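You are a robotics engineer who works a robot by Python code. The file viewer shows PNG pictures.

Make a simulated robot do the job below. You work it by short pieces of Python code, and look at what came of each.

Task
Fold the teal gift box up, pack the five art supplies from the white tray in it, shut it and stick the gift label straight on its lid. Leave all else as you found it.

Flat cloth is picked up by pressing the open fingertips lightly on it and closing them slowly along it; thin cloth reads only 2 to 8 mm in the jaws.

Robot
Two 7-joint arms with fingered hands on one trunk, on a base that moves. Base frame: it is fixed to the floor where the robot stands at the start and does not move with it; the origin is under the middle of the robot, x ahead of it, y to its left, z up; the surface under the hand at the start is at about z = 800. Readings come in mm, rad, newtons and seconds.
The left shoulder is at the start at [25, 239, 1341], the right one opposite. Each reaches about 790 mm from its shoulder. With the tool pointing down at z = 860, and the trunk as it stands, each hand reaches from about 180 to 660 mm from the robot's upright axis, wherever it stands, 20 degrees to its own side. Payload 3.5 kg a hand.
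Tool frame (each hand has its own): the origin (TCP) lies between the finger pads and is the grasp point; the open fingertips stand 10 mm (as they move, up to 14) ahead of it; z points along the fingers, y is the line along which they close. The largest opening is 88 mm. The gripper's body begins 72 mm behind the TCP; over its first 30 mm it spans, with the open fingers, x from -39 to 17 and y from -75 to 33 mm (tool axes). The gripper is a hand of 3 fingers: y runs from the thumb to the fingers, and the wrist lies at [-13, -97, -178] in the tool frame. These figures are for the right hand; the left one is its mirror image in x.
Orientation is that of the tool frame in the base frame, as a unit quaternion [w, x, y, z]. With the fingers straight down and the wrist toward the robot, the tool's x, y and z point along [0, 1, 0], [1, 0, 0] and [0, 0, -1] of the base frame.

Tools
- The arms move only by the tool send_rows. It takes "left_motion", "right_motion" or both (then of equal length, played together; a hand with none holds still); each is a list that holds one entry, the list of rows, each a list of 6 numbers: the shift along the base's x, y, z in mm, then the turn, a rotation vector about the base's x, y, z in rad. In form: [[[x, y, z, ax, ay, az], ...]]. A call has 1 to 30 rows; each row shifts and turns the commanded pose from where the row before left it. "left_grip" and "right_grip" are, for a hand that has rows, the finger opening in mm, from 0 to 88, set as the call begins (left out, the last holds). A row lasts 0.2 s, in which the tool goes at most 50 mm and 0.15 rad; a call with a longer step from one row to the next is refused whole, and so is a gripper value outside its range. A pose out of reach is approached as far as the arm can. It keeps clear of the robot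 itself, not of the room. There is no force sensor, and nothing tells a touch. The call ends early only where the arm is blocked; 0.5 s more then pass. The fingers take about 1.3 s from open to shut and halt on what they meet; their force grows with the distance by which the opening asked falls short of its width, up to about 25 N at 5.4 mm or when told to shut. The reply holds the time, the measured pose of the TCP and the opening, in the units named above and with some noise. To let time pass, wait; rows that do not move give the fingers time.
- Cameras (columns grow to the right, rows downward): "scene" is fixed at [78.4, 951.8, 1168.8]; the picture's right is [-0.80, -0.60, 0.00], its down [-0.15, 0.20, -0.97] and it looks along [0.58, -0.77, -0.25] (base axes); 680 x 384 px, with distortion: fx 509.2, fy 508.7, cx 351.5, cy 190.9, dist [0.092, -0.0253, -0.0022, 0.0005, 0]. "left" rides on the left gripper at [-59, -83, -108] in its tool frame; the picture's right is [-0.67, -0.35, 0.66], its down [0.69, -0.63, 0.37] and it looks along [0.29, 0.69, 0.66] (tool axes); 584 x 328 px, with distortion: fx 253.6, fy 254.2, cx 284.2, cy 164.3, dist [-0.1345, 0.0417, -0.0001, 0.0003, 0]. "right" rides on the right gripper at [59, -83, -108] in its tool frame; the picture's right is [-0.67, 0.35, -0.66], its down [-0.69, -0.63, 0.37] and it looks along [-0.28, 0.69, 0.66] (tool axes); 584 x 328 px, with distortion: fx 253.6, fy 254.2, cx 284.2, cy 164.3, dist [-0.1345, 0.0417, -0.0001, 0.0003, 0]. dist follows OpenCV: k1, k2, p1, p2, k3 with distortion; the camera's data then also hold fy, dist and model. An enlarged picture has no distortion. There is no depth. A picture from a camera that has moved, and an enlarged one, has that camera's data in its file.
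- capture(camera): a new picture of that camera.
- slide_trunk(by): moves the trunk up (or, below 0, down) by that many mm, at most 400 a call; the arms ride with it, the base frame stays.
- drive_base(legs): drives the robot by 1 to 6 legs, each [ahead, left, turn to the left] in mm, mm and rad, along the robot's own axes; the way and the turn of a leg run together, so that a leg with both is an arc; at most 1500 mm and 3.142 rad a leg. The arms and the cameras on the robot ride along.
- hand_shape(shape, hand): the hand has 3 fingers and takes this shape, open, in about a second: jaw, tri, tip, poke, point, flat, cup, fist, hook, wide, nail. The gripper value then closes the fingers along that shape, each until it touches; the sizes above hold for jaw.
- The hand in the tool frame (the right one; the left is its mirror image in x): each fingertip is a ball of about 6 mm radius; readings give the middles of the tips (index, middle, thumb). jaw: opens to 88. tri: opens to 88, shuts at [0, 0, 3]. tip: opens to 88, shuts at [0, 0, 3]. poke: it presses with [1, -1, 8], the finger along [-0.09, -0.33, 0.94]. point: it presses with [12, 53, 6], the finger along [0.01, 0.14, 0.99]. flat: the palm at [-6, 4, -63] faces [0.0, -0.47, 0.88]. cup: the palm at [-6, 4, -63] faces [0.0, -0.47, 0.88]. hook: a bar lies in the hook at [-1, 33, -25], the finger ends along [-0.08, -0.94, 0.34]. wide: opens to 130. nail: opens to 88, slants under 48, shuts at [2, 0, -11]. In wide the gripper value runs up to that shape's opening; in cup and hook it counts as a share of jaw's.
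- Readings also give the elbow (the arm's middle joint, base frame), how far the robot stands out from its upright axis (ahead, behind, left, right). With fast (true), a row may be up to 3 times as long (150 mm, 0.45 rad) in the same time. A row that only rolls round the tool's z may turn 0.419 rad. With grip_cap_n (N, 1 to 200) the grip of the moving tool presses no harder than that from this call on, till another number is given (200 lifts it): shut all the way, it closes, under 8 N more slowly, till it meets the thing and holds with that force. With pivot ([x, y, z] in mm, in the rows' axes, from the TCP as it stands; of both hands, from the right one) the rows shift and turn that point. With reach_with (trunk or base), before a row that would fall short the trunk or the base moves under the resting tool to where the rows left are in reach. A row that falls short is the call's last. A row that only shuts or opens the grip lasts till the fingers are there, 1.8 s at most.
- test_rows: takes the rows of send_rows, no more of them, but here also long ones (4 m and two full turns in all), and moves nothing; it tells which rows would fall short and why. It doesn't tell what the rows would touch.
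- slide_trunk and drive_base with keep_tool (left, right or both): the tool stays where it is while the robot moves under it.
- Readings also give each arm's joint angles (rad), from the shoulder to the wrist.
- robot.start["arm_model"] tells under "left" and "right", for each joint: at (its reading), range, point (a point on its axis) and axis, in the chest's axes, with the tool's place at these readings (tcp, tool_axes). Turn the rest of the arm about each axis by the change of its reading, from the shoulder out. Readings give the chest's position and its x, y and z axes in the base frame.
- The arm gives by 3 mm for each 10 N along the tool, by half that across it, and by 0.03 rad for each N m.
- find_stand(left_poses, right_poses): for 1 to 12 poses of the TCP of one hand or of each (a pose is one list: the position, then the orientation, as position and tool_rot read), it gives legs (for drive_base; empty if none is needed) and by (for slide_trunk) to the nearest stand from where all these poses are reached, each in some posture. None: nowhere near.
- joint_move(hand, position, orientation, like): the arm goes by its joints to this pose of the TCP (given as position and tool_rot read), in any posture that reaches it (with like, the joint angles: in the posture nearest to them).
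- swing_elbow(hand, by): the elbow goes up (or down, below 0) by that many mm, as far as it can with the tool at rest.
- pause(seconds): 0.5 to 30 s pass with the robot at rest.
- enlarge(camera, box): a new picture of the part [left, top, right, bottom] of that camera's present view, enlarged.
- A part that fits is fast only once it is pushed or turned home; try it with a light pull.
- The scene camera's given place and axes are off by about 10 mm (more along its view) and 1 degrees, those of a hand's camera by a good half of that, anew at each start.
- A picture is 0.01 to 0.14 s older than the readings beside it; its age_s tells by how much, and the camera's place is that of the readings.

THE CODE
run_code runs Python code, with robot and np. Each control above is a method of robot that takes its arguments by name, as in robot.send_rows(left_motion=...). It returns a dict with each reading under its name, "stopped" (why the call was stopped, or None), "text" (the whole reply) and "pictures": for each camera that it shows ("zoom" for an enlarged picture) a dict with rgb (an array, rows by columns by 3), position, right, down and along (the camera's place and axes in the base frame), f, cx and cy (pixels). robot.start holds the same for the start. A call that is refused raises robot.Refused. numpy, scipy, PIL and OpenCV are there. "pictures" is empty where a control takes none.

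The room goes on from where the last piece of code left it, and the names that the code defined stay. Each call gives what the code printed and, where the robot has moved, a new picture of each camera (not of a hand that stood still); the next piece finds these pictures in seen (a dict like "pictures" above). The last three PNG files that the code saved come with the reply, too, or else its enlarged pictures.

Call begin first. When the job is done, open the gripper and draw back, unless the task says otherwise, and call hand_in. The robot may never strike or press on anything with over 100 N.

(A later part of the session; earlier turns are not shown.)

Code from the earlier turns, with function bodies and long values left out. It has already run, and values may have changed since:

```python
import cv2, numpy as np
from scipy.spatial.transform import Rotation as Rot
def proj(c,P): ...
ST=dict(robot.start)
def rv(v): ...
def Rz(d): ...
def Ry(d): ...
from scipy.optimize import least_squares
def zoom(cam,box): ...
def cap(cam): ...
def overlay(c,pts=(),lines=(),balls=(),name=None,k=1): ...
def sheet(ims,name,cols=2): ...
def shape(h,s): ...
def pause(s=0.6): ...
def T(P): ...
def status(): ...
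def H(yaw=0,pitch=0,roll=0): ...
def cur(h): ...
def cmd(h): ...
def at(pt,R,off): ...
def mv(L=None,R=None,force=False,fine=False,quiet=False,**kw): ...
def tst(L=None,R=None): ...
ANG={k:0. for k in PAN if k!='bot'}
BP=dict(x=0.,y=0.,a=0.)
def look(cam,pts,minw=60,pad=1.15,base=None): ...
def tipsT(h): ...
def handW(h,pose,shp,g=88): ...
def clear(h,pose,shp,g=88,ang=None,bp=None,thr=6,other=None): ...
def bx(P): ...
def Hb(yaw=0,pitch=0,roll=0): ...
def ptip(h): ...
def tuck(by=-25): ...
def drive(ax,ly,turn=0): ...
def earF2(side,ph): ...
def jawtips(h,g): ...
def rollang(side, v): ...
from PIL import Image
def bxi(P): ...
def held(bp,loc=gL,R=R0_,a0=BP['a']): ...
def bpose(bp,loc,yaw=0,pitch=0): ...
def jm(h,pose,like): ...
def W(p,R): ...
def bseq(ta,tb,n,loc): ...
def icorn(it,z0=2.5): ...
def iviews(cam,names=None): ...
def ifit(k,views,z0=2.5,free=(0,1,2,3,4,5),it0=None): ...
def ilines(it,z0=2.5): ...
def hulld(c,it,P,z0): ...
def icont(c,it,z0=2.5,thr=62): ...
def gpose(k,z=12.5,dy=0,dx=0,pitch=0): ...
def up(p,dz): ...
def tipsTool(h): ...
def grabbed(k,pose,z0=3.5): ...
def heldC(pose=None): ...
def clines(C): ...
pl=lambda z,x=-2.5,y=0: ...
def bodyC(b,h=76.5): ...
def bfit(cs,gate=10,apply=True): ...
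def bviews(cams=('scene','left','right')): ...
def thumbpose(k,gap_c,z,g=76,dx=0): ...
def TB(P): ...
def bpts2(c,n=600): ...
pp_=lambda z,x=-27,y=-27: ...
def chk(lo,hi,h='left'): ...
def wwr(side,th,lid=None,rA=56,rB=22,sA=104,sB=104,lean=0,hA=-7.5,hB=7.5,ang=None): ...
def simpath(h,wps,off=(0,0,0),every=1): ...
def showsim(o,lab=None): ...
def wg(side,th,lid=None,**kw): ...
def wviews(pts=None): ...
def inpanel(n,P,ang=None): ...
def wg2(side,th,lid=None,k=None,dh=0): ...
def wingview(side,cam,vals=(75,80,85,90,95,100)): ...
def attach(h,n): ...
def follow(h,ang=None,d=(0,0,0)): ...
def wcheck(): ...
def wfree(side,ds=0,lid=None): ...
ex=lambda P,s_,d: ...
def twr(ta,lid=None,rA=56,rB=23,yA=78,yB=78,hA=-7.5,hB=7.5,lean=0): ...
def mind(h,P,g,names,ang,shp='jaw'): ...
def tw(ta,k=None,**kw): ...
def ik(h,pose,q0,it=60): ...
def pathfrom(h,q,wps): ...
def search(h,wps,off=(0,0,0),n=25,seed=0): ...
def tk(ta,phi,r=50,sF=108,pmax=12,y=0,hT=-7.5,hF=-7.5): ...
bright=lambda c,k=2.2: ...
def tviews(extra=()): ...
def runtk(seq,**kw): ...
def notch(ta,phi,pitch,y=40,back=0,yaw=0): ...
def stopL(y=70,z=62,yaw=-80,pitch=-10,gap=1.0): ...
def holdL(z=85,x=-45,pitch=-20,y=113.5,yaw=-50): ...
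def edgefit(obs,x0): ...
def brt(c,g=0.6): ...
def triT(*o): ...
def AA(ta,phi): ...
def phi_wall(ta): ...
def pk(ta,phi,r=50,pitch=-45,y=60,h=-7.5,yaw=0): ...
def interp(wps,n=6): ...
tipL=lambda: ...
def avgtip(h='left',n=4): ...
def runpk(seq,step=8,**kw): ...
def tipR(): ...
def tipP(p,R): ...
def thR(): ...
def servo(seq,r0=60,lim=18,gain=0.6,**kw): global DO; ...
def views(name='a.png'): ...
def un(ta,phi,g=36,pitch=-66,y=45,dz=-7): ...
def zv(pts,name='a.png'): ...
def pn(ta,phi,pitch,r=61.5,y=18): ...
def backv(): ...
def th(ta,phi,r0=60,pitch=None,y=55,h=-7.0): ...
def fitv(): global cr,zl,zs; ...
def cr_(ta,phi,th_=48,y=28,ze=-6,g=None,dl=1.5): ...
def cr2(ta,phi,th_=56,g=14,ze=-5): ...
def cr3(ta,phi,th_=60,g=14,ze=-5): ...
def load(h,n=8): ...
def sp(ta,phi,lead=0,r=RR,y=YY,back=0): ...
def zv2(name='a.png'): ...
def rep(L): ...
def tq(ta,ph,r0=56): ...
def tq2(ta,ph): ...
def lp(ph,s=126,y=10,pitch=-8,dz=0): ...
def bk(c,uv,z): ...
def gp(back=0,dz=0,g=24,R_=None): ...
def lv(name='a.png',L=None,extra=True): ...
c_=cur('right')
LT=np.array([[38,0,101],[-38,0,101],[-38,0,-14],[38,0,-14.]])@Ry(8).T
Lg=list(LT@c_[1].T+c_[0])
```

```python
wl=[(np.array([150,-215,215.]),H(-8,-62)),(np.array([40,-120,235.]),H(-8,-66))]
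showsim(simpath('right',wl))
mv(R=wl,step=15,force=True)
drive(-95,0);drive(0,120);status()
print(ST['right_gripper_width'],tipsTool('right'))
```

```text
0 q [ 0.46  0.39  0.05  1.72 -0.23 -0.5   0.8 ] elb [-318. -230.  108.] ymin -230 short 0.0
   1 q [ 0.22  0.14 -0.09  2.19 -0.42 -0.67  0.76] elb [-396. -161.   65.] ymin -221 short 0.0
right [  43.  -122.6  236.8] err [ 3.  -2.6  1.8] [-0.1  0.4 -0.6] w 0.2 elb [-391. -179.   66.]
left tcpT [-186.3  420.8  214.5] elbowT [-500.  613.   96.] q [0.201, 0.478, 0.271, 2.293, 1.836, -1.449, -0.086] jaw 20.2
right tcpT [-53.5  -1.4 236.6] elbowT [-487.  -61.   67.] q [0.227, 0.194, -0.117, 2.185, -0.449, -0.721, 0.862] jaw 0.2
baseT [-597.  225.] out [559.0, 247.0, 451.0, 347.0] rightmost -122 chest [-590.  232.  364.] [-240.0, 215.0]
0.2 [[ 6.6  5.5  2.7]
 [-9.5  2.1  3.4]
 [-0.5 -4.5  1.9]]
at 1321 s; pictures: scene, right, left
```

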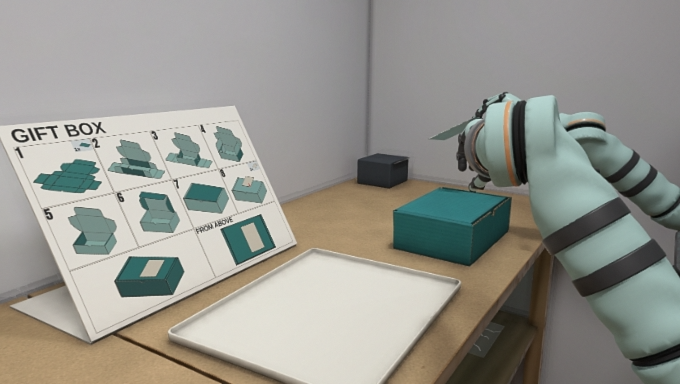

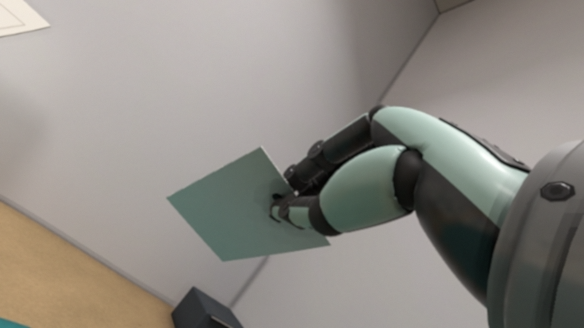

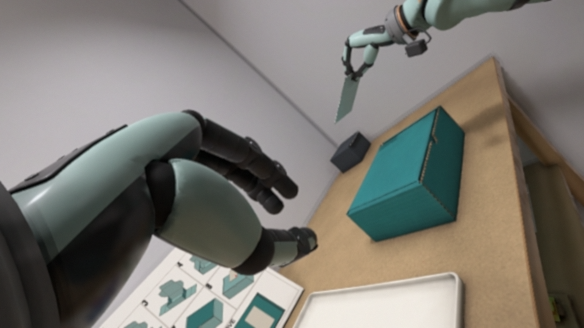

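```python
ANG['B']=87;ANG.update(AA(88,0))
shape('left','point')
mv(L=(np.array([-70,250,200.]),H(-55,-25)),R=cmd('right'),rg=0,grip_cap_n=4,step=25,force=True)
print(tipsTool('right'))
zr=zoom('right',[140,135,380,270])
top=[bx([s*78,t*117,78]) for s,t in((1,1),(1,-1),(-1,-1),(-1,1))]
zs=look('scene',top+[bx([-78,117,0])],pad=1.15);zl=look('left',top,pad=1.15)
c_=cur('right');Lg=list(LT@c_[1].T+c_[0]);zs2=look('scene',Lg,pad=1.4,minw=60)
sheet([brt(zr,.8),brt(zs,.7),brt(zl,.7),brt(zs2,.8)],'a.png')
```

```text
left [-70.4 247.9 201.7] err [-0.4 -2.1  1.7] [ 0.  -0.  -0.3] w 0.0 elb [-340.  516.  142.]
right [-52.3  -3.8 234.2] err [ 1.2 -2.4 -2.4] [ 0.1 -0.  -0.1] w 0.2 elb [-487.  -61.   66.]
[[ 4.5  4.   2.9]
 [-9.5  2.1  3.4]
 [ 1.  -5.9  3.3]]
at 1326 s; pictures: scene, left, a.png
```

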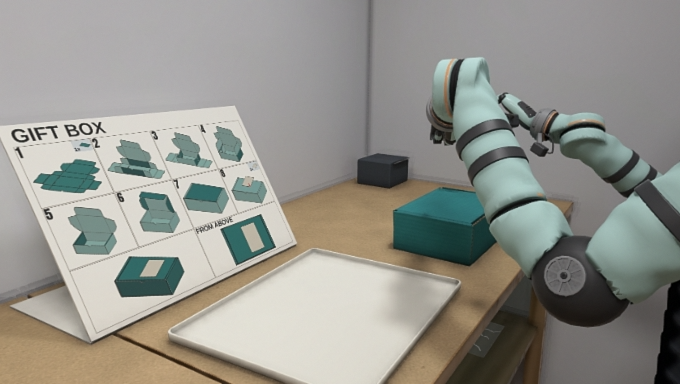

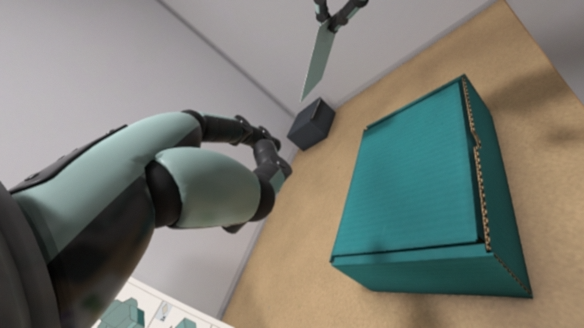

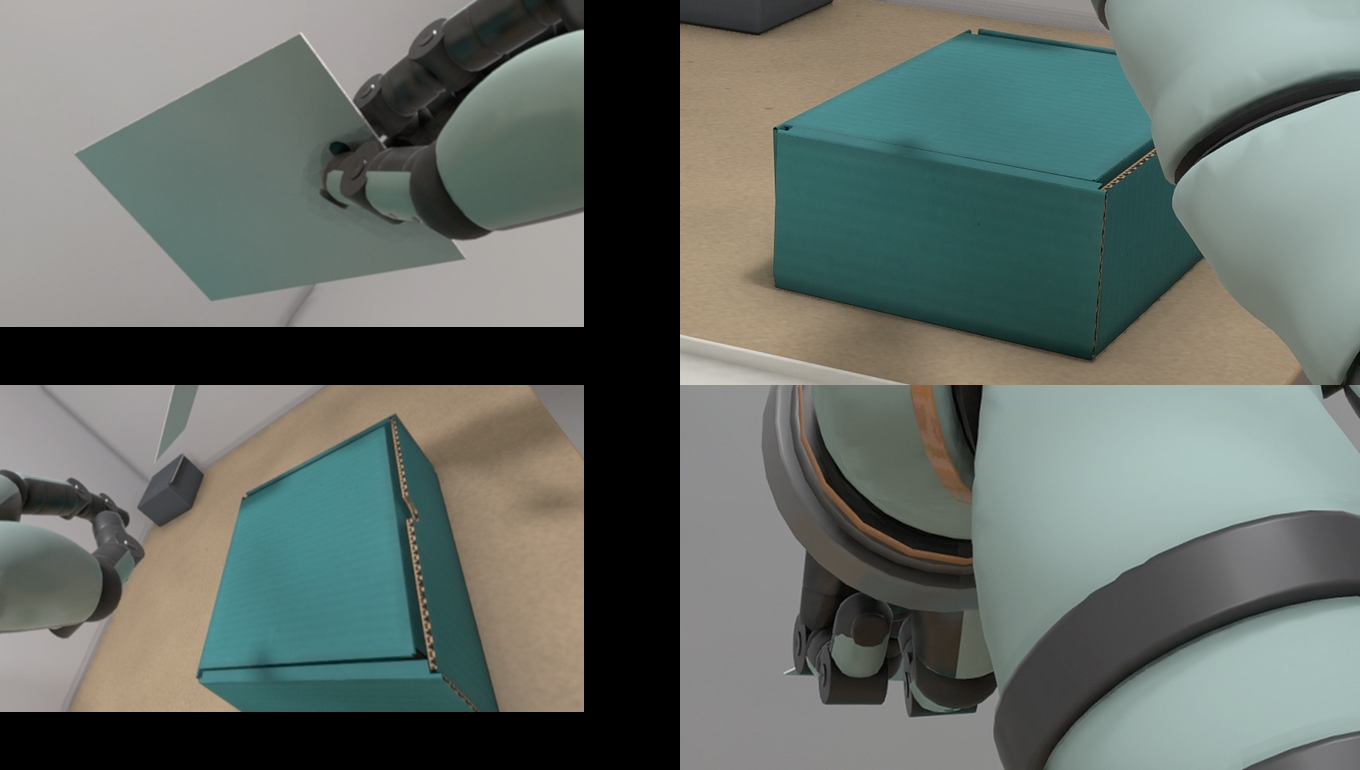

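```python
LW_,LL_=76.,115.
LCm=np.array([[LL_/2,LW_/2,0],[LL_/2,-LW_/2,0],[-LL_/2,-LW_/2,0],[-LL_/2,LW_/2,0]])  # FL,FR,NR,NL in label frame (x far, y left, z up)
def pnp(obs,p0,R0_,free=False):
    def f(x):
        R=rv(x[3:6])@R0_;S=LCm*[1+(x[6] if free else 0),1,1];P=T(S@R.T+p0+x[:3]);o=[]
        for c,i,uv in obs: o.append((proj(c,P[i])[0]-uv)*np.linalg.norm(P[i]-c['position'])/c['f'])
        return np.r_[np.concatenate(o),x[6]*1e-3]
    s=least_squares(f,np.zeros(7));print('res',s.fun.round(1),'scale',s.x[6].round(3));return p0+s.x[:3],rv(s.x[3:6])@R0_
c_=cur('right');R0l=c_[1]@np.array([[0,1,0],[0,0,1],[1,0,0.]]);p0=c_[0]+c_[1]@[0,0,43]
ob=[(zr,0,(75,154)),(zr,1,(211,301)),(zr,2,(466,259)),(zr,3,(301,33))]
pl,Rl=pnp(ob,p0,R0l,True);pl,Rl=pnp(ob+[(zl,0,(157,76)),(zl,1,(191,38))],p0,R0l)
LP=((pl-c_[0])@c_[1],c_[1].T@Rl);print(LP[0].round(1),LP[1].round(3),(LCm@LP[1].T+LP[0]).round(1))
for nm,uvs in(('lid',[(202,283),(245,114),(387,40),(414,272)]),('outer',[(199,296),(243,109),(396,30),(441,290)])):
    P=np.array([bk(zl,uv,78) for uv in uvs]);print(nm,P[:,:2].round(1).tolist(),P.mean(0).round(1),[np.degrees(np.arctan2(*(P[i]-P[j])[[1,0]])).round(1) for i,j in((0,3),(1,2),(0,1),(3,2))])
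rep([('outerBL',[(zl,(199,296)),(zs,(94,129))],bx([79,117,78])),('outerFL',[(zl,(441,290)),(zs,(424,191))],bx([-79,117,78])),('lidBR',[(zl,(245,114)),(zs,(290,33))],bx([79,-104,78])),('lidFL',[(zl,(414,272)),(zs,(415,181))],bx([-72,104,78]))])
```

```text
res [ 0. -0. -0.  0.  0. -0. -0.  0. -0.] scale -0.0
res [-0.8  0.1  1.8  2.3  3.2  1.7 -1.3 -2.4 -0.4  0.3 -2.8  2.3  0. ] scale 0.0
[ 7.1 -6.5 40. ] [[ 0.071  0.99  -0.121]
 [-0.05   0.125  0.991]
 [ 0.996 -0.064  0.059]] [[ 48.8  -4.6  94.8]
 [-26.4 -14.1  99.7]
 [-34.5  -8.3 -14.9]
 [ 40.7   1.2 -19.8]]
lid [[26.1, 202.0], [22.4, -7.1], [-124.4, -5.8], [-119.0, 205.1]] [-48.7  98.5  78. ] [np.float64(-1.2), np.float64(-0.5), np.float64(89.0), np.float64(88.5)]
outer [[26.0, 213.0], [27.8, -19.8], [-131.7, -13.6], [-128.2, 214.8]] [-51.6  98.6  78. ] [np.float64(-0.7), np.float64(-2.2), np.float64(90.4), np.float64(89.1)]
outerBL [ 79.5 116.6  76.3] [1.1, 1.1] model [ 79. 117.  78.]
outerFL [-77.6 115.2  76.6] [0.4, 0.4] model [-79. 117.  78.]
lidBR [  79.7 -105.1   76.6] [0.4, 0.4] model [  79. -104.   78.]
lidFL [-69.2 105.9  77.2] [0.5, 0.5] model [-72. 104.  78.]
at 1326 s; pictures: none, as the robot has not moved
```

```python
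pl,Rl=pnp(ob,p0,R0l);LP=((pl-c_[0])@c_[1],c_[1].T@Rl);print((LCm@LP[1].T+LP[0]).round(1))
BP['a']=-1.15;BP['y']=97.6
LTG=np.array([4,-21.]);ZL=77.3
def lpose(tilt,dz=0,d=(0,0),da=0):
    R=Rz(BP['a']+da)@Ry(tilt);far=bx([LTG[0]+LL_/2+d[0],LTG[1]+d[1],ZL+0.5+dz]);return far-R[:,0]*LL_/2,R
def hp(tilt,dz=0,**k):
    p,R=lpose(tilt,dz,**k);Rt=R@LP[1].T;return p-Rt@LP[0],Rt
def fp(z,x=53,yaw=-55,pitch=-25): return at(bx([x,-21,z]),Hb(yaw,pitch),ptip('left'))
for tl in(10,13,16,19):
    P=hp(tl);print(tl,bxi(P[0]).round(),'wr',(P[0]+P[1]@[-13,-97,-178]).round(),clear('right',P,'jaw',0,thr=9,other=handW('left',fp(85),'point')),'| open',clear('right',P,'jaw',12,thr=9))
print(clear('left',fp(85),'point',thr=9))
wl=[hp(18,70),hp(16,20),hp(16,0)];showsim(simpath('right',wl));showsim(simpath('left',[fp(150),fp(85)]))
tst(L=[fp(150),fp(120),fp(85)],R=wl)
```

```text
res [ 0. -0. -0.  0.  0. -0. -0.  0.  0.] scale 0.0
[[ 47.9  -1.5 101.1]
 [-27.2 -10.5 108. ]
 [-38.7  -2.3  -6.1]
 [ 36.4   6.7 -13. ]]
10 [-42. -21.  95.] wr [-283.   73.   17.] cam-table:-7 thumb-F:-6 thumb-lid:-6 thumb-tuck:-4 | open cam-table:-7 thumb-F:-6 thumb-lid:-7 thumb-tuck:-7
13 [-41. -21. 100.] wr [-286.   73.   32.] cam-table:3 thumb-F:-2 thumb-lid:1 thumb-tuck:2 | open cam-table:3 thumb-F:-3 thumb-lid:-2 thumb-tuck:-0
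16 [-40. -21. 105.] wr [-288.   73.   47.] thumb-F:4 thumb-lid:8 thumb-tuck:8 | open thumb-F:3 thumb-lid:5 thumb-tuck:6
19 [-39. -21. 111.] wr [-289.   73.   63.]  | open 
index-lid:2 middle-lid:1 thumb-lid:6
   0 q [-0.05 -0.4  -0.02  2.02 -1.15  0.24  0.51] elb [-571.  107.   82.] ymin -46 short 1.1
   1 q [-0.06 -0.4   0.05  1.84 -0.8   0.49  0.05] elb [-573.  105.   81.] ymin 105 short 0.0
   2 q [-0.06 -0.4   0.08  1.77 -0.77  0.57 -0.02] elb [-572.  104.   81.] ymin 104 short 0.0
   0 q [ 0.9  -0.01 -0.35  1.33  1.   -1.13 -0.07] elb [-321.  420.  160.] ymin 420 short 0.0
   1 q [ 0.84 -0.02 -0.38  1.2   1.   -0.95 -0.26] elb [-336.  419.  145.] ymin 419 short 0.0
pred left elbow end [-336.  419.  145.] min y 419.0 min z 141.0 q [ 0.84 -0.02 -0.38  1.2   1.   -0.95 -0.26] short 0.0 
pred right elbow end [-572.  104.   81.] min y -46.0 min z 58.0 q [-0.06 -0.4   0.07  1.77 -0.76  0.56 -0.03] short 1.1 
every row is in reach
left fingertips at the last pose, as now bent (base frame): [[557.0, 19.0, 886.0], [525.0, 89.0, 905.0], [533.0, 44.0, 896.0]]
right fingertips at the last pose, as now bent (base frame): [[469.0, 18.0, 907.0], [469.0, 4.0, 908.0], [467.0, 12.0, 898.0]]
at 1326 s; pictures: scene
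```

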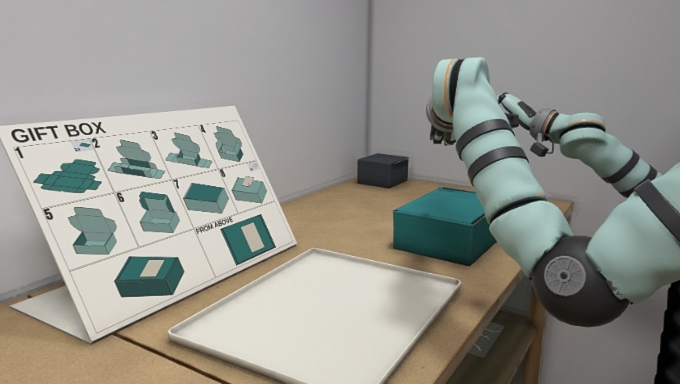

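```python
def fp(z,x=53,yaw=-55,pitch=-8,y=-21): return at(bx([x,y,z]),Hb(yaw,pitch),ptip('left'))
print(clear('left',fp(84),'point',thr=20))
tuck(45)
wl=[hp(18,90),hp(18,28)];showsim(simpath('right',wl+[hp(18,0)]))
print([clear('right',w,'jaw',0,thr=20,other=handW('left',cur('left'),'point')) for w in interp([cur('right')]+wl,3)])
mv(R=wl,step=15,astep=0.08,fine=True,force=True)
print(tipsTool('right'))
c_=cur('right');Lg=list((LCm@LP[1].T+LP[0])@c_[1].T+c_[0])
zr=zoom('right',[120,125,400,283]);zl=look('left',top+Lg,pad=1.1);zs=look('scene',Lg,pad=1.5)
tgt=[bx([LTG[0]+p[0],LTG[1]+p[1],ZL]) for p in LCm]
def lab(c,L): return overlay(brt(c,.75),lines=[T(np.array(L+L[:1])),T(np.array(tgt+tgt[:1]))])
sheet([lab(zr,Lg),lab(zl,Lg),lab(zs,Lg),brt(zl,.75)],'a.png')
```

```text
index-B:20 index-lid:0 middle-lid:19 thumb-lid:19
tuck [-487.  -61.   66.] -> [-460. -161.  110.]
   0 q [ 0.24  0.48 -0.62  2.11 -1.12 -0.98  1.63] elb [-482. -131.   89.] ymin -151 short 0.0
   1 q [ 0.21  0.47 -0.67  1.93 -1.35 -1.01  1.92] elb [-495. -127.   85.] ymin -130 short 0.0
   2 q [ 0.2   0.46 -0.7   1.83 -1.43 -1.04  2.04] elb [-497. -124.   83.] ymin -126 short 0.0
['', '', '', '', '', '']
right [-91.5  77.6 137.6] err [0.6 0.2 0.8] [-0.2 -0.1 -0.2] w 0.2 elb [-497. -127.   86.]
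[[ 4.5  4.   2.9]
 [-9.5  2.1  3.4]
 [ 1.  -5.9  3.3]]
at 1330 s; pictures: scene, right, a.png
```

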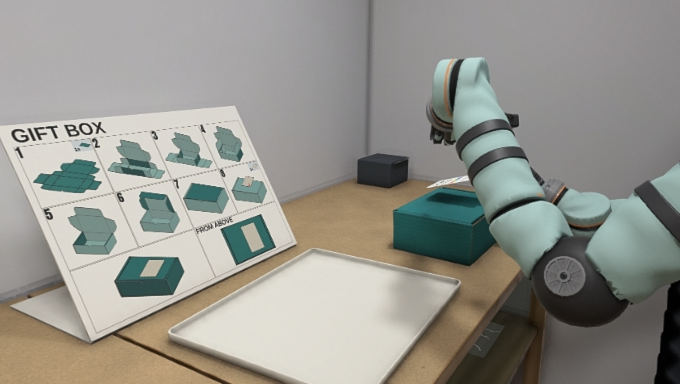

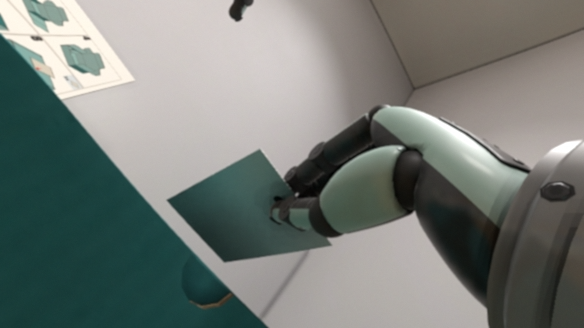

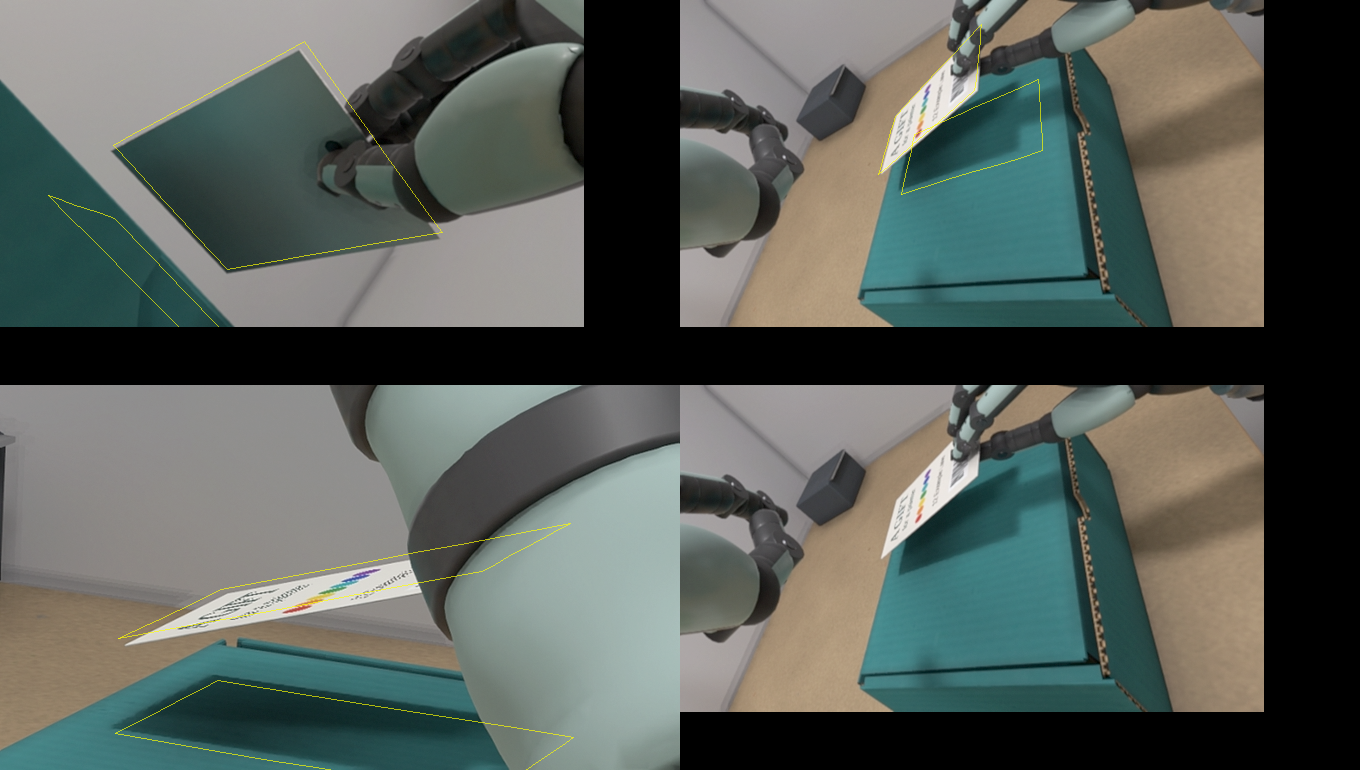

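```python
ob=[(zr,0,(111,150)),(zr,1,(227,273)),(zr,2,(439,239)),(zr,3,(299,51)),(zl,0,(202,172)),(zl,1,(216,110)),(zl,3,(299,90)),(zs,0,(125,260)),(zs,1,(222,207))]
pl,Rl=pnp(ob,c_[0]+c_[1]@LP[0],c_[1]@LP[1]);LP=((pl-c_[0])@c_[1],c_[1].T@Rl)
print(bxi(LCm@Rl.T+pl).round(1))
print(clear('right',hp(18,0),'jaw',0,thr=15))
mv(R=hp(18,4),step=6,fine=True,force=True)
def lviews(name='a.png'):
    c_=cur('right');Lg=list((LCm@LP[1].T+LP[0])@c_[1].T+c_[0]);tgt=[bx([LTG[0]+p[0],LTG[1]+p[1],ZL]) for p in LCm]
    zl=look('left',top+Lg,pad=1.1);zl2=look('left',Lg+tgt,pad=1.3);zs=look('scene',Lg+tgt,pad=1.3);zr=zoom('right',[120,125,400,283])
    f=lambda c:overlay(brt(c,.8),lines=[T(np.array(tgt+tgt[:1]))],pts=T(np.array(Lg)))
    sheet([f(zl),f(zl2),f(zs),f(zr)],name);return zl,zl2,zs,zr
zl,zl2,zs,zr=lviews()
```

```text
res [ 1.2  1.2  1.9  0.   2.  -0.   0.9  0.2 -0.9  1.9  0.1  4.6  0.2  1.  -0.7 -0.3  1.3 -1.   0. ] scale 0.0
[[ 61.8  14.4 104.6]
 [ 61.6 -61.6 106.9]
 [-48.2 -60.3 141.1]
 [-48.   15.7 138.8]]
thumb-F:11 thumb-lid:13 thumb-tuck:13
right [-91.6  78.5 115. ] err [-0.3 -0.5  0.1] [ 0.1 -0.1  0.1] w 0.2 elb [-500. -123.   84.]
at 1332 s; pictures: scene, right, a.png
```

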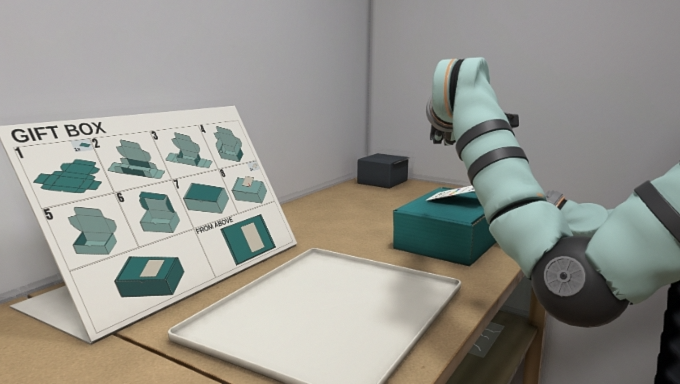

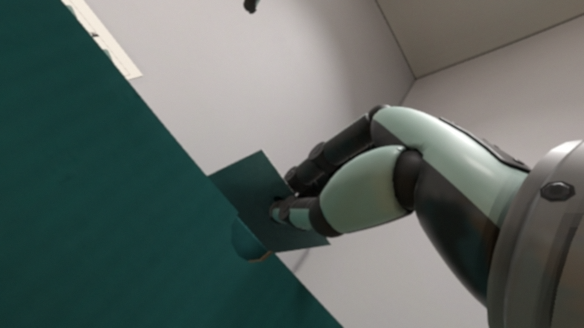

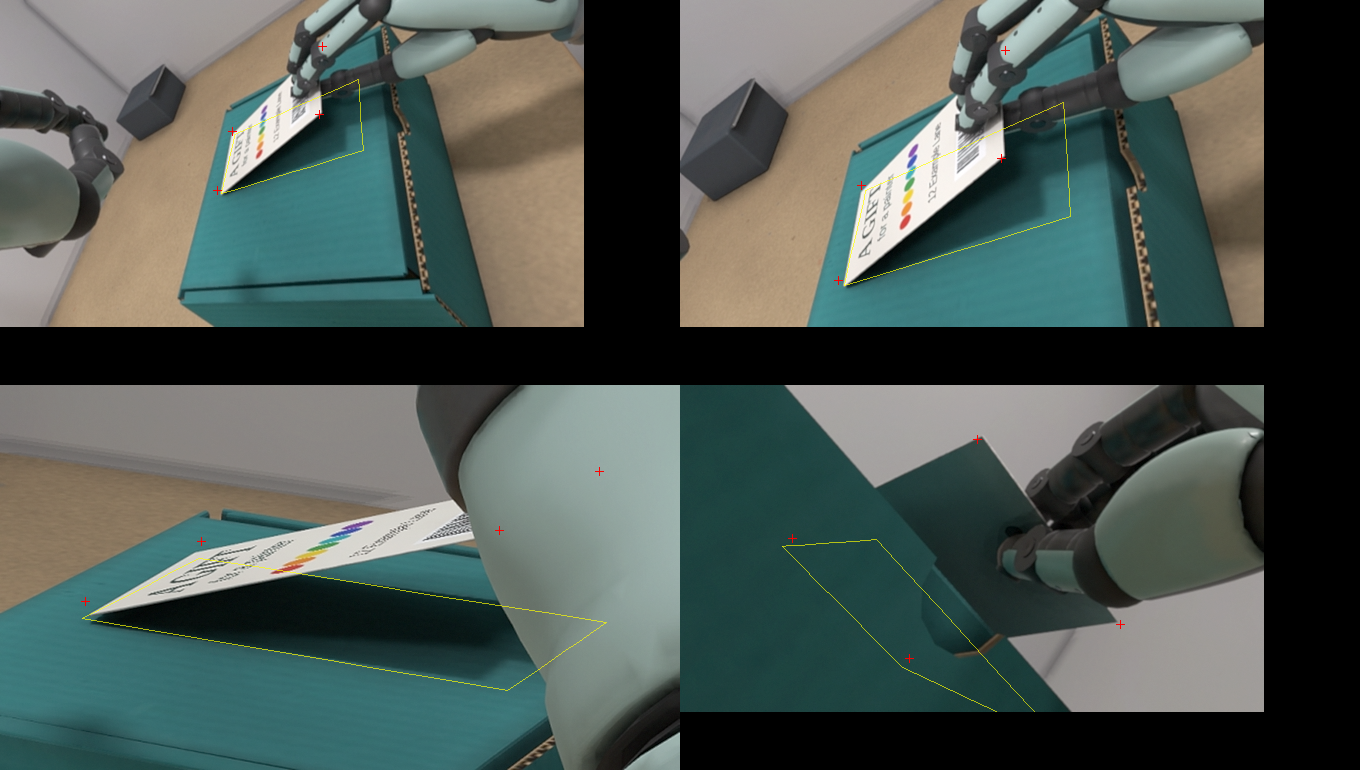

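```python
a_,r1=triT((zl2,(165,286)),(zs,(88,231)));b_,r2=triT((zl2,(181,191)),(zs,(196,167)));print(bxi(a_).round(1),bxi(b_).round(1),r1,r2)
print('by left cam at z=79',bxi(bk(zl2,(165,286),79)).round(1),bxi(bk(zl2,(181,191),79.5)).round(1),'lid back edge',bxi(bk(zl,(183,289),77.5)).round(1),bxi(bk(zl,(230,110),77.5)).round(1))
mv(R=hp(18,1.5),step=2,force=True,quiet=True)
RW=handW('right',cur('right'),'jaw',0)
wl=[fp(175,y=20),fp(98)];print([clear('left',w,'point',thr=12,other=RW) for w in interp([cur('left')]+wl,3)]);showsim(simpath('left',wl))
mv(L=wl,step=15,fine=True)
print(tipL())
def lv2(name='a.png'):
    tgt=[bx([LTG[0]+p[0],LTG[1]+p[1],ZL]) for p in LCm];tp=np.array(tipsT('left'))[:1]
    zl=look('left',tgt+[bx([-50,-21,115])],pad=1.3);zs=look('scene',tgt+[bx([-50,-21,115])],pad=1.3);zr=cap('right');cl=cap('left')
    f=lambda c:overlay(brt(c,.8),lines=[T(np.array(tgt+tgt[:1]))],balls=T(tp))
    sheet([f(zl),f(zs),f(cl),f(zr)],name);return zl,zs,cl,zr
zl,zs,cl,zr=lv2()
```

```text
[58.9 19.4 79.1] [ 62.2 -56.7  80. ] [0.0, 0.0] [0.5, 0.5]
by left cam at z=79 [59.  19.3 79. ] [ 63.4 -57.7  79.5] lid back edge [ 78.4 106.   77.5] [  77.1 -106.5   77.5]
['', '', '', '', '', '']
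   0 q [ 1.1   0.11 -0.38  1.32  1.21 -1.58  0.26] elb [-278.  438.  211.] ymin 438 short 0.0
   1 q [ 1.06  0.01 -0.45  1.13  1.04 -1.32  0.11] elb [-295.  410.  194.] ymin 410 short 0.0
left [-18.4 126.7  89.7] err [ 0.9  1.  -0.4] [ 0.  -0.2  0.1] w 0.0 elb [-274.  443.  220.]
[ 54.432 -19.496  97.718]
at 1337 s; pictures: scene, right, left, a.png
```

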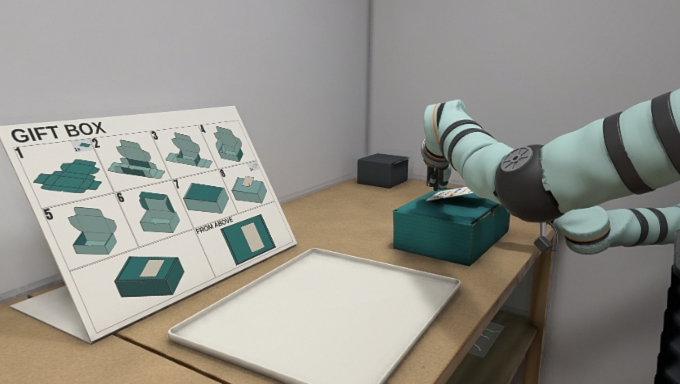

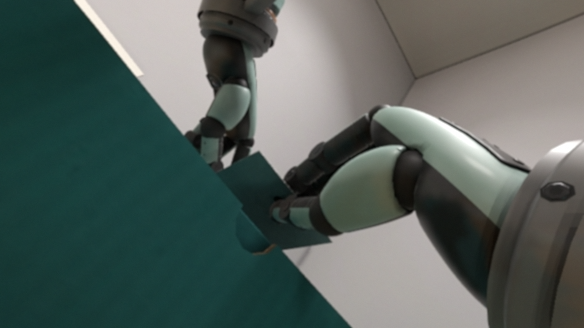

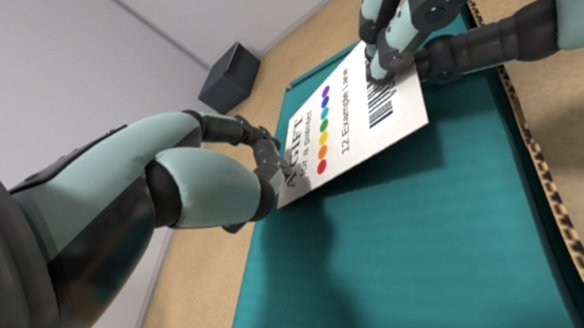

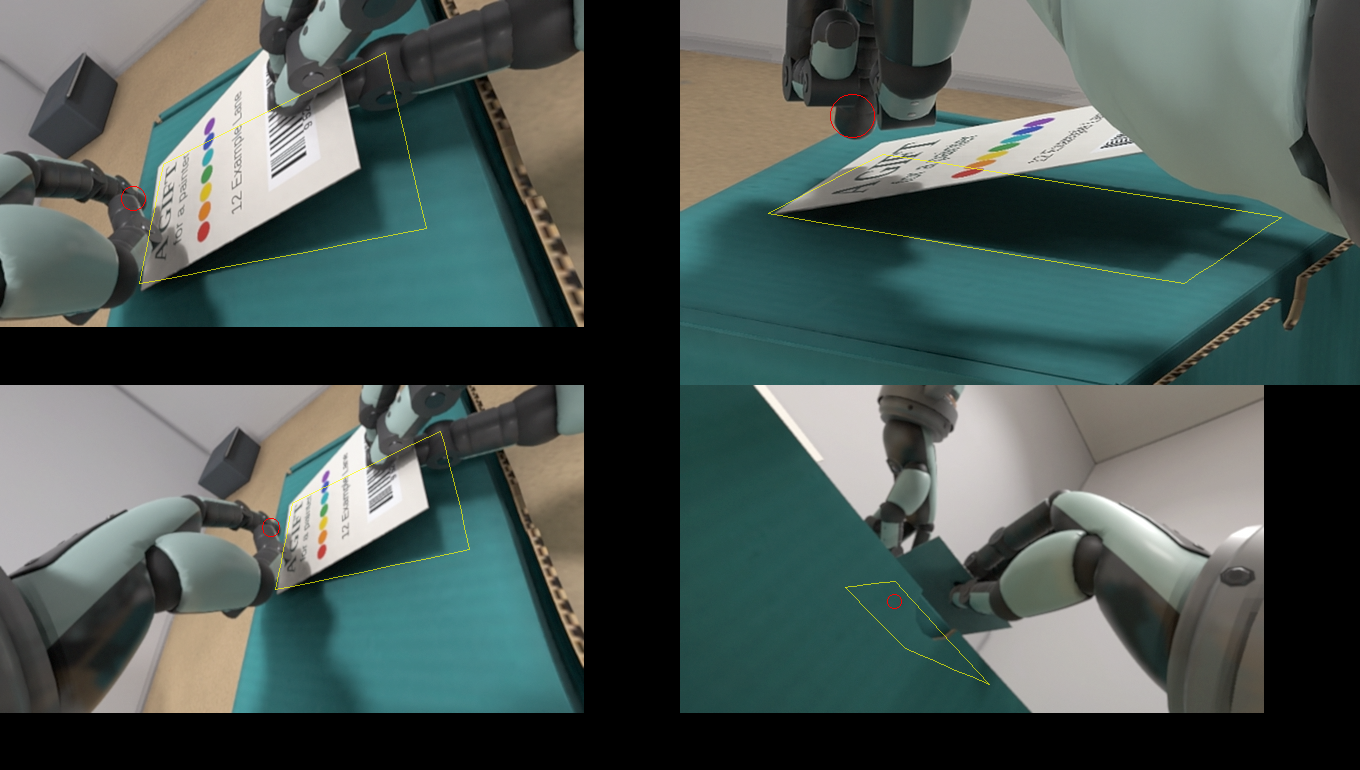

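```python
c_=cur('right')
ob=[(zl,0,(143,289)),(zl,1,(162,167)),(zl,3,(360,168)),(zs,0,(96,212)),(zs,1,(206,139)),(zr,3,(259,152)),(zr,2,(331,242))]
pl,Rl=pnp(ob,c_[0]+c_[1]@LP[0],c_[1]@LP[1]);print(bxi(LCm@Rl.T+pl).round(1))
print('yaw by far edge',np.degrees(np.arctan2(-Rl[0,1],Rl[1,1]))-BP['a'],'by long axis',np.degrees(np.arctan2(Rl[1,0],Rl[0,0]))-BP['a'],'roll',np.degrees(np.arcsin(Rl[2,1])))
pl2,Rl2=pnp(ob[:5],pl,Rl);print(bxi(LCm@Rl2.T+pl2).round(1))
print('lid lines by left cam: back',bxi(np.array([bk(cl,uv,77.5) for uv in[(233,326),(286,91)]])).round(1).tolist(),'front',bxi(np.array([bk(cl,uv,77.5) for uv in[(565,300),(497,80)]])).round(1).tolist())
brt(cl,.7)['rgb'];Image.fromarray(brt(cl,.7)['rgb']).resize((1168,656),Image.BICUBIC).save('a.png')
```

```text
res [-0.9 -0.8 -1.2 -1.7  0.9 -0.1 -1.6  1.5 -1.5  2.2 -0.3 -1.4  2.2  0.6  0. ] scale 0.0
[[ 60.1  18.7  76.9]
 [ 61.5 -57.2  79.9]
 [-48.1 -57.8 114.8]
 [-49.4  18.1 111.8]]
yaw by far edge 1.040074901702419 by long axis 0.31547766795983745 roll -2.270205021442136
res [-1.   1.  -0.8 -1.7  0.2 -0.5 -0.5  0.8  0.4  1.3  0. ] scale 0.0
[[ 57.7  21.6  78.6]
 [ 58.3 -54.3  81.9]
 [-49.8 -53.6 121.1]
 [-50.5  22.4 117.7]]
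lid lines by left cam: back [[78.7, 95.6, 77.5], [79.7, -101.2, 77.5]] front [[-68.7, 63.9, 77.5], [-71.2, -20.6, 77.5]]
at 1337 s; pictures: a.png
```

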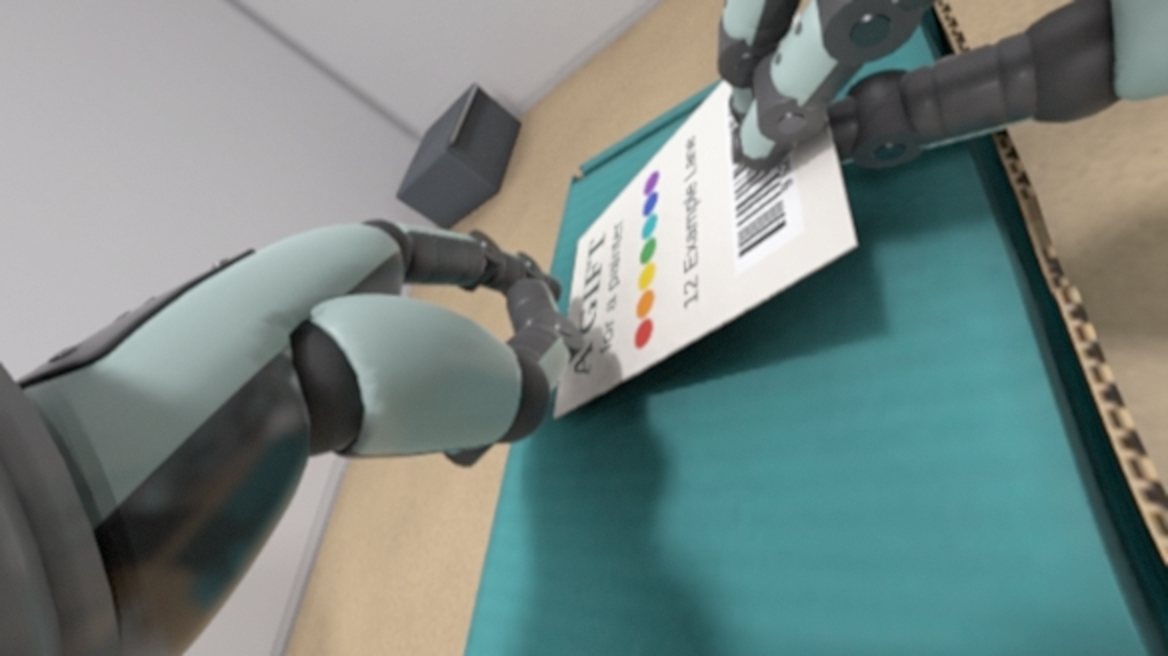

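```python
LP=((pl-c_[0])@c_[1],c_[1].T@Rl)
P=hp(17,0.3);print(clear('right',P,'jaw',10,thr=12),(P[0]-cmd('right')[0]).round(1),np.degrees(Rot.from_matrix(P[1]@cmd('right')[1].T).as_rotvec()).round(1))
mv(R=P,step=2,astep=0.02,force=True)
mv(L=[fp(90,x=52.5),fp(86,x=52.5)],step=3,quiet=True);print(tipL())
mv(L=fp(83.5,x=52.5),step=1.5);print(tipL())
zl,zs,cl,zr=lv2()
```

```text
thumb-F:8 thumb-lid:10 thumb-tuck:11 [-0.4 -2.2 -2.8] [ 2.5 -0.8 -1. ]
right [-93.1  77.  107.8] err [-1.4  0.3 -1.8] [ 0.1 -0.2 -0.2] w 0.2 elb [-501. -113.   80.]
[ 52.645 -19.284  84.725]
left [-21.2 126.2  75.4] err [-1.4  0.4 -0.2] [-0.1 -0.1  0.1] w 0.0 elb [-278.  442.  212.]
[ 53.074 -20.305  84.259]
at 1340 s; pictures: scene, right, left, a.png
```

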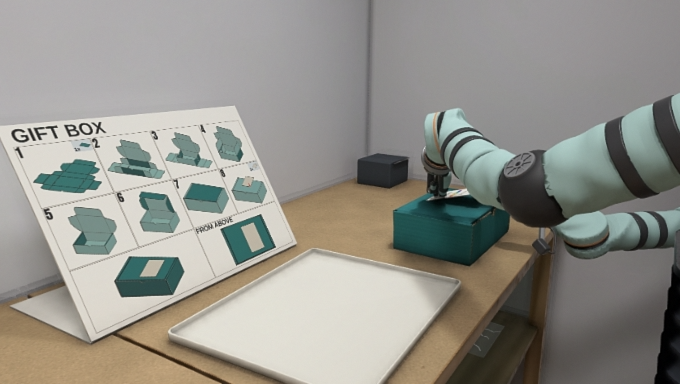

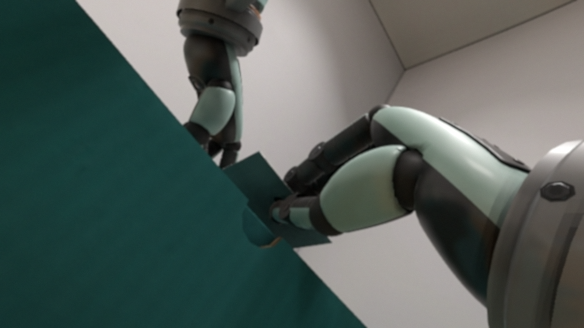

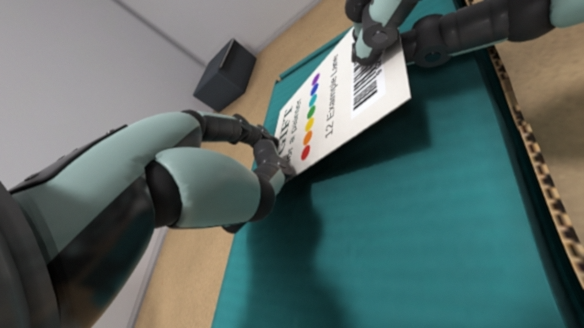

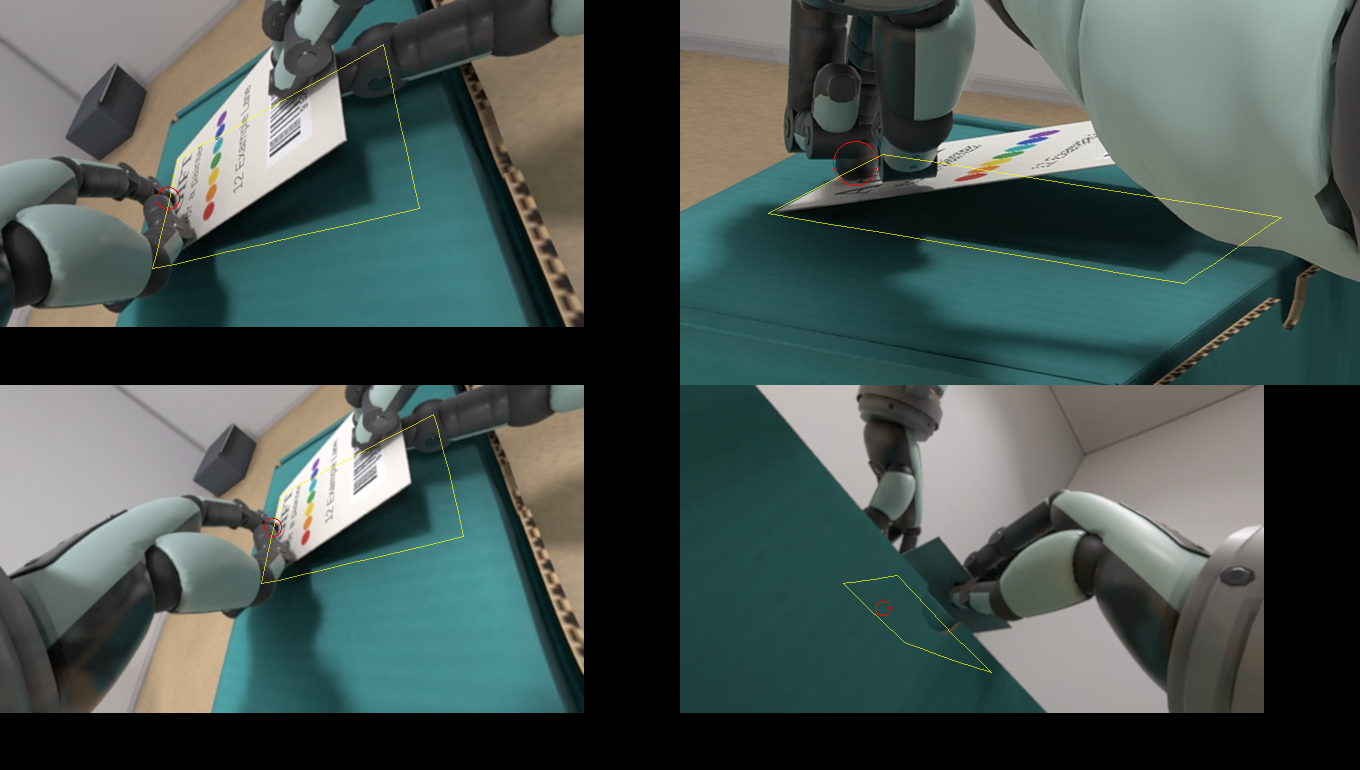

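```python
mv(L=fp(82,x=52.5),step=1.5,quiet=True);print(tipL())
c_=cmd('right')
mv(R=c_,rg=9,grip_cap_n=200,force=True,quiet=True);pause(0.5)
mv(R=(c_[0]+[-8,0,0],c_[1]),step=2,force=True)
print(tipsTool('right'))
zl,zs,cl,zr=lv2()
```

```text
[ 54.164 -20.714  84.459]
right [-102.6   75.7  109.5] err [-2.9 -1.1 -0.1] [-0.  -0.4 -0.1] w 9.9 elb [-506. -119.   79.]
[[  5.2  10.1   2.7]
 [ -9.1   9.6   4. ]
 [  0.2 -11.3   1.5]]
at 1344 s; pictures: scene, right, left, a.png
```

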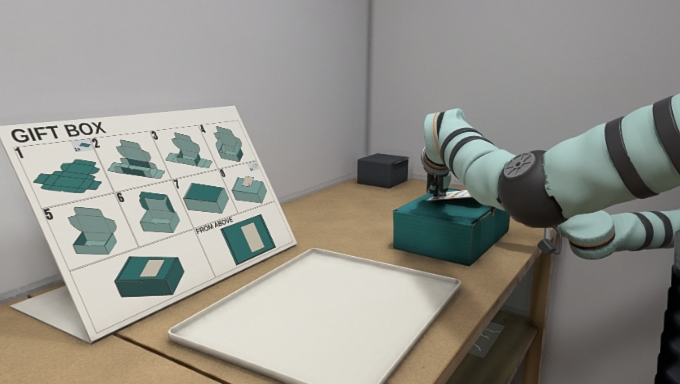

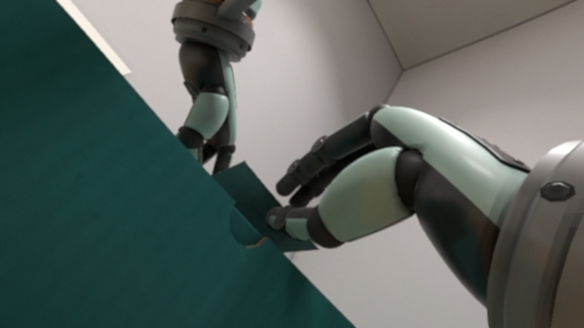

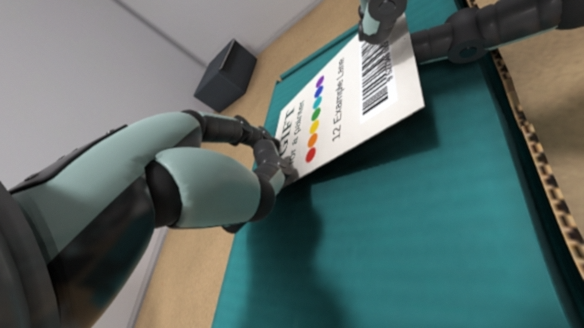

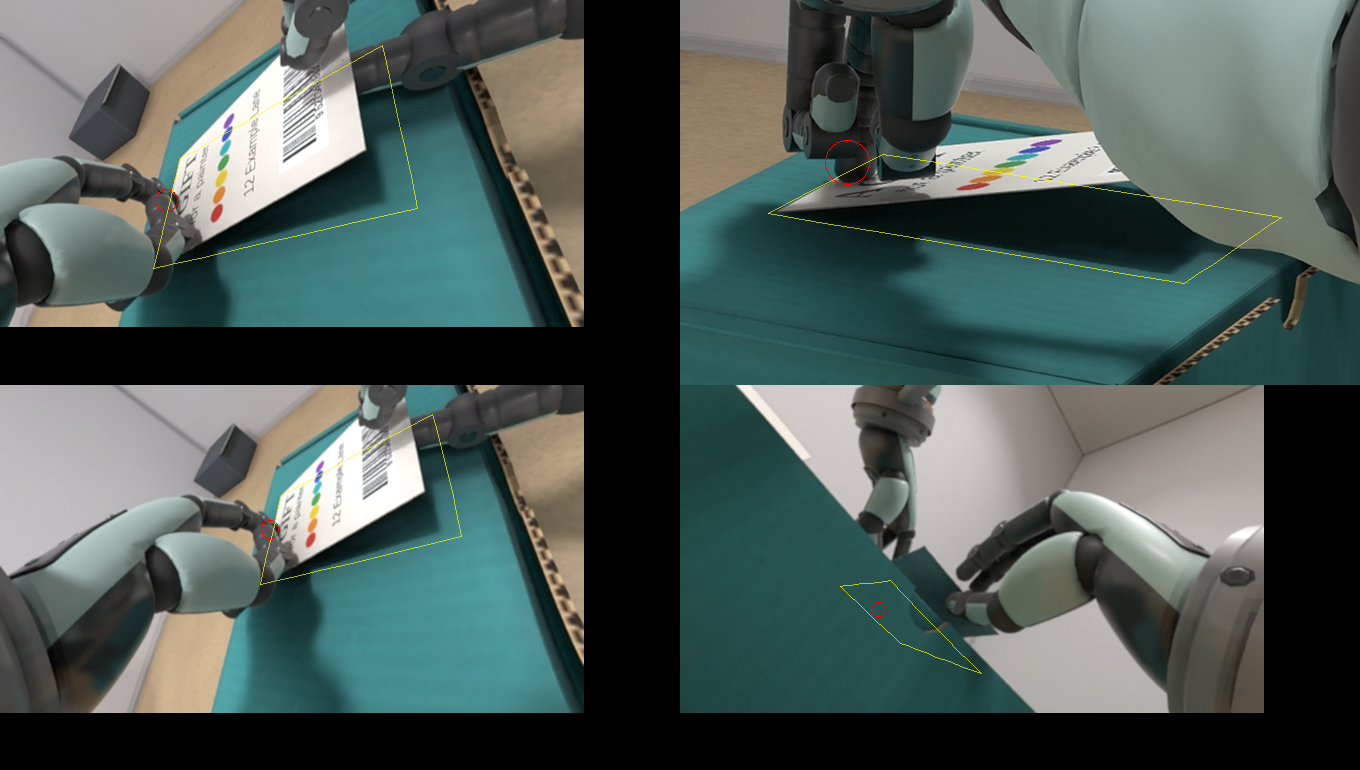

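```python
c_=cmd('right')
mv(R=[(c_[0]+[-10,0,-1],c_[1]),(c_[0]+[-24,0,0],c_[1])],step=2.5,force=True)
pause(0.5);print(tipL())
zl,zs,cl,zr=lv2()
```

```text
right [-125.6   77.2  109. ] err [-1.9  0.5 -0.6] [ 0.1 -0.4 -0.3] w 7.5 elb [-526. -122.   80.]
[ 52.345 -20.174  81.791]
at 1347 s; pictures: scene, right, a.png
```

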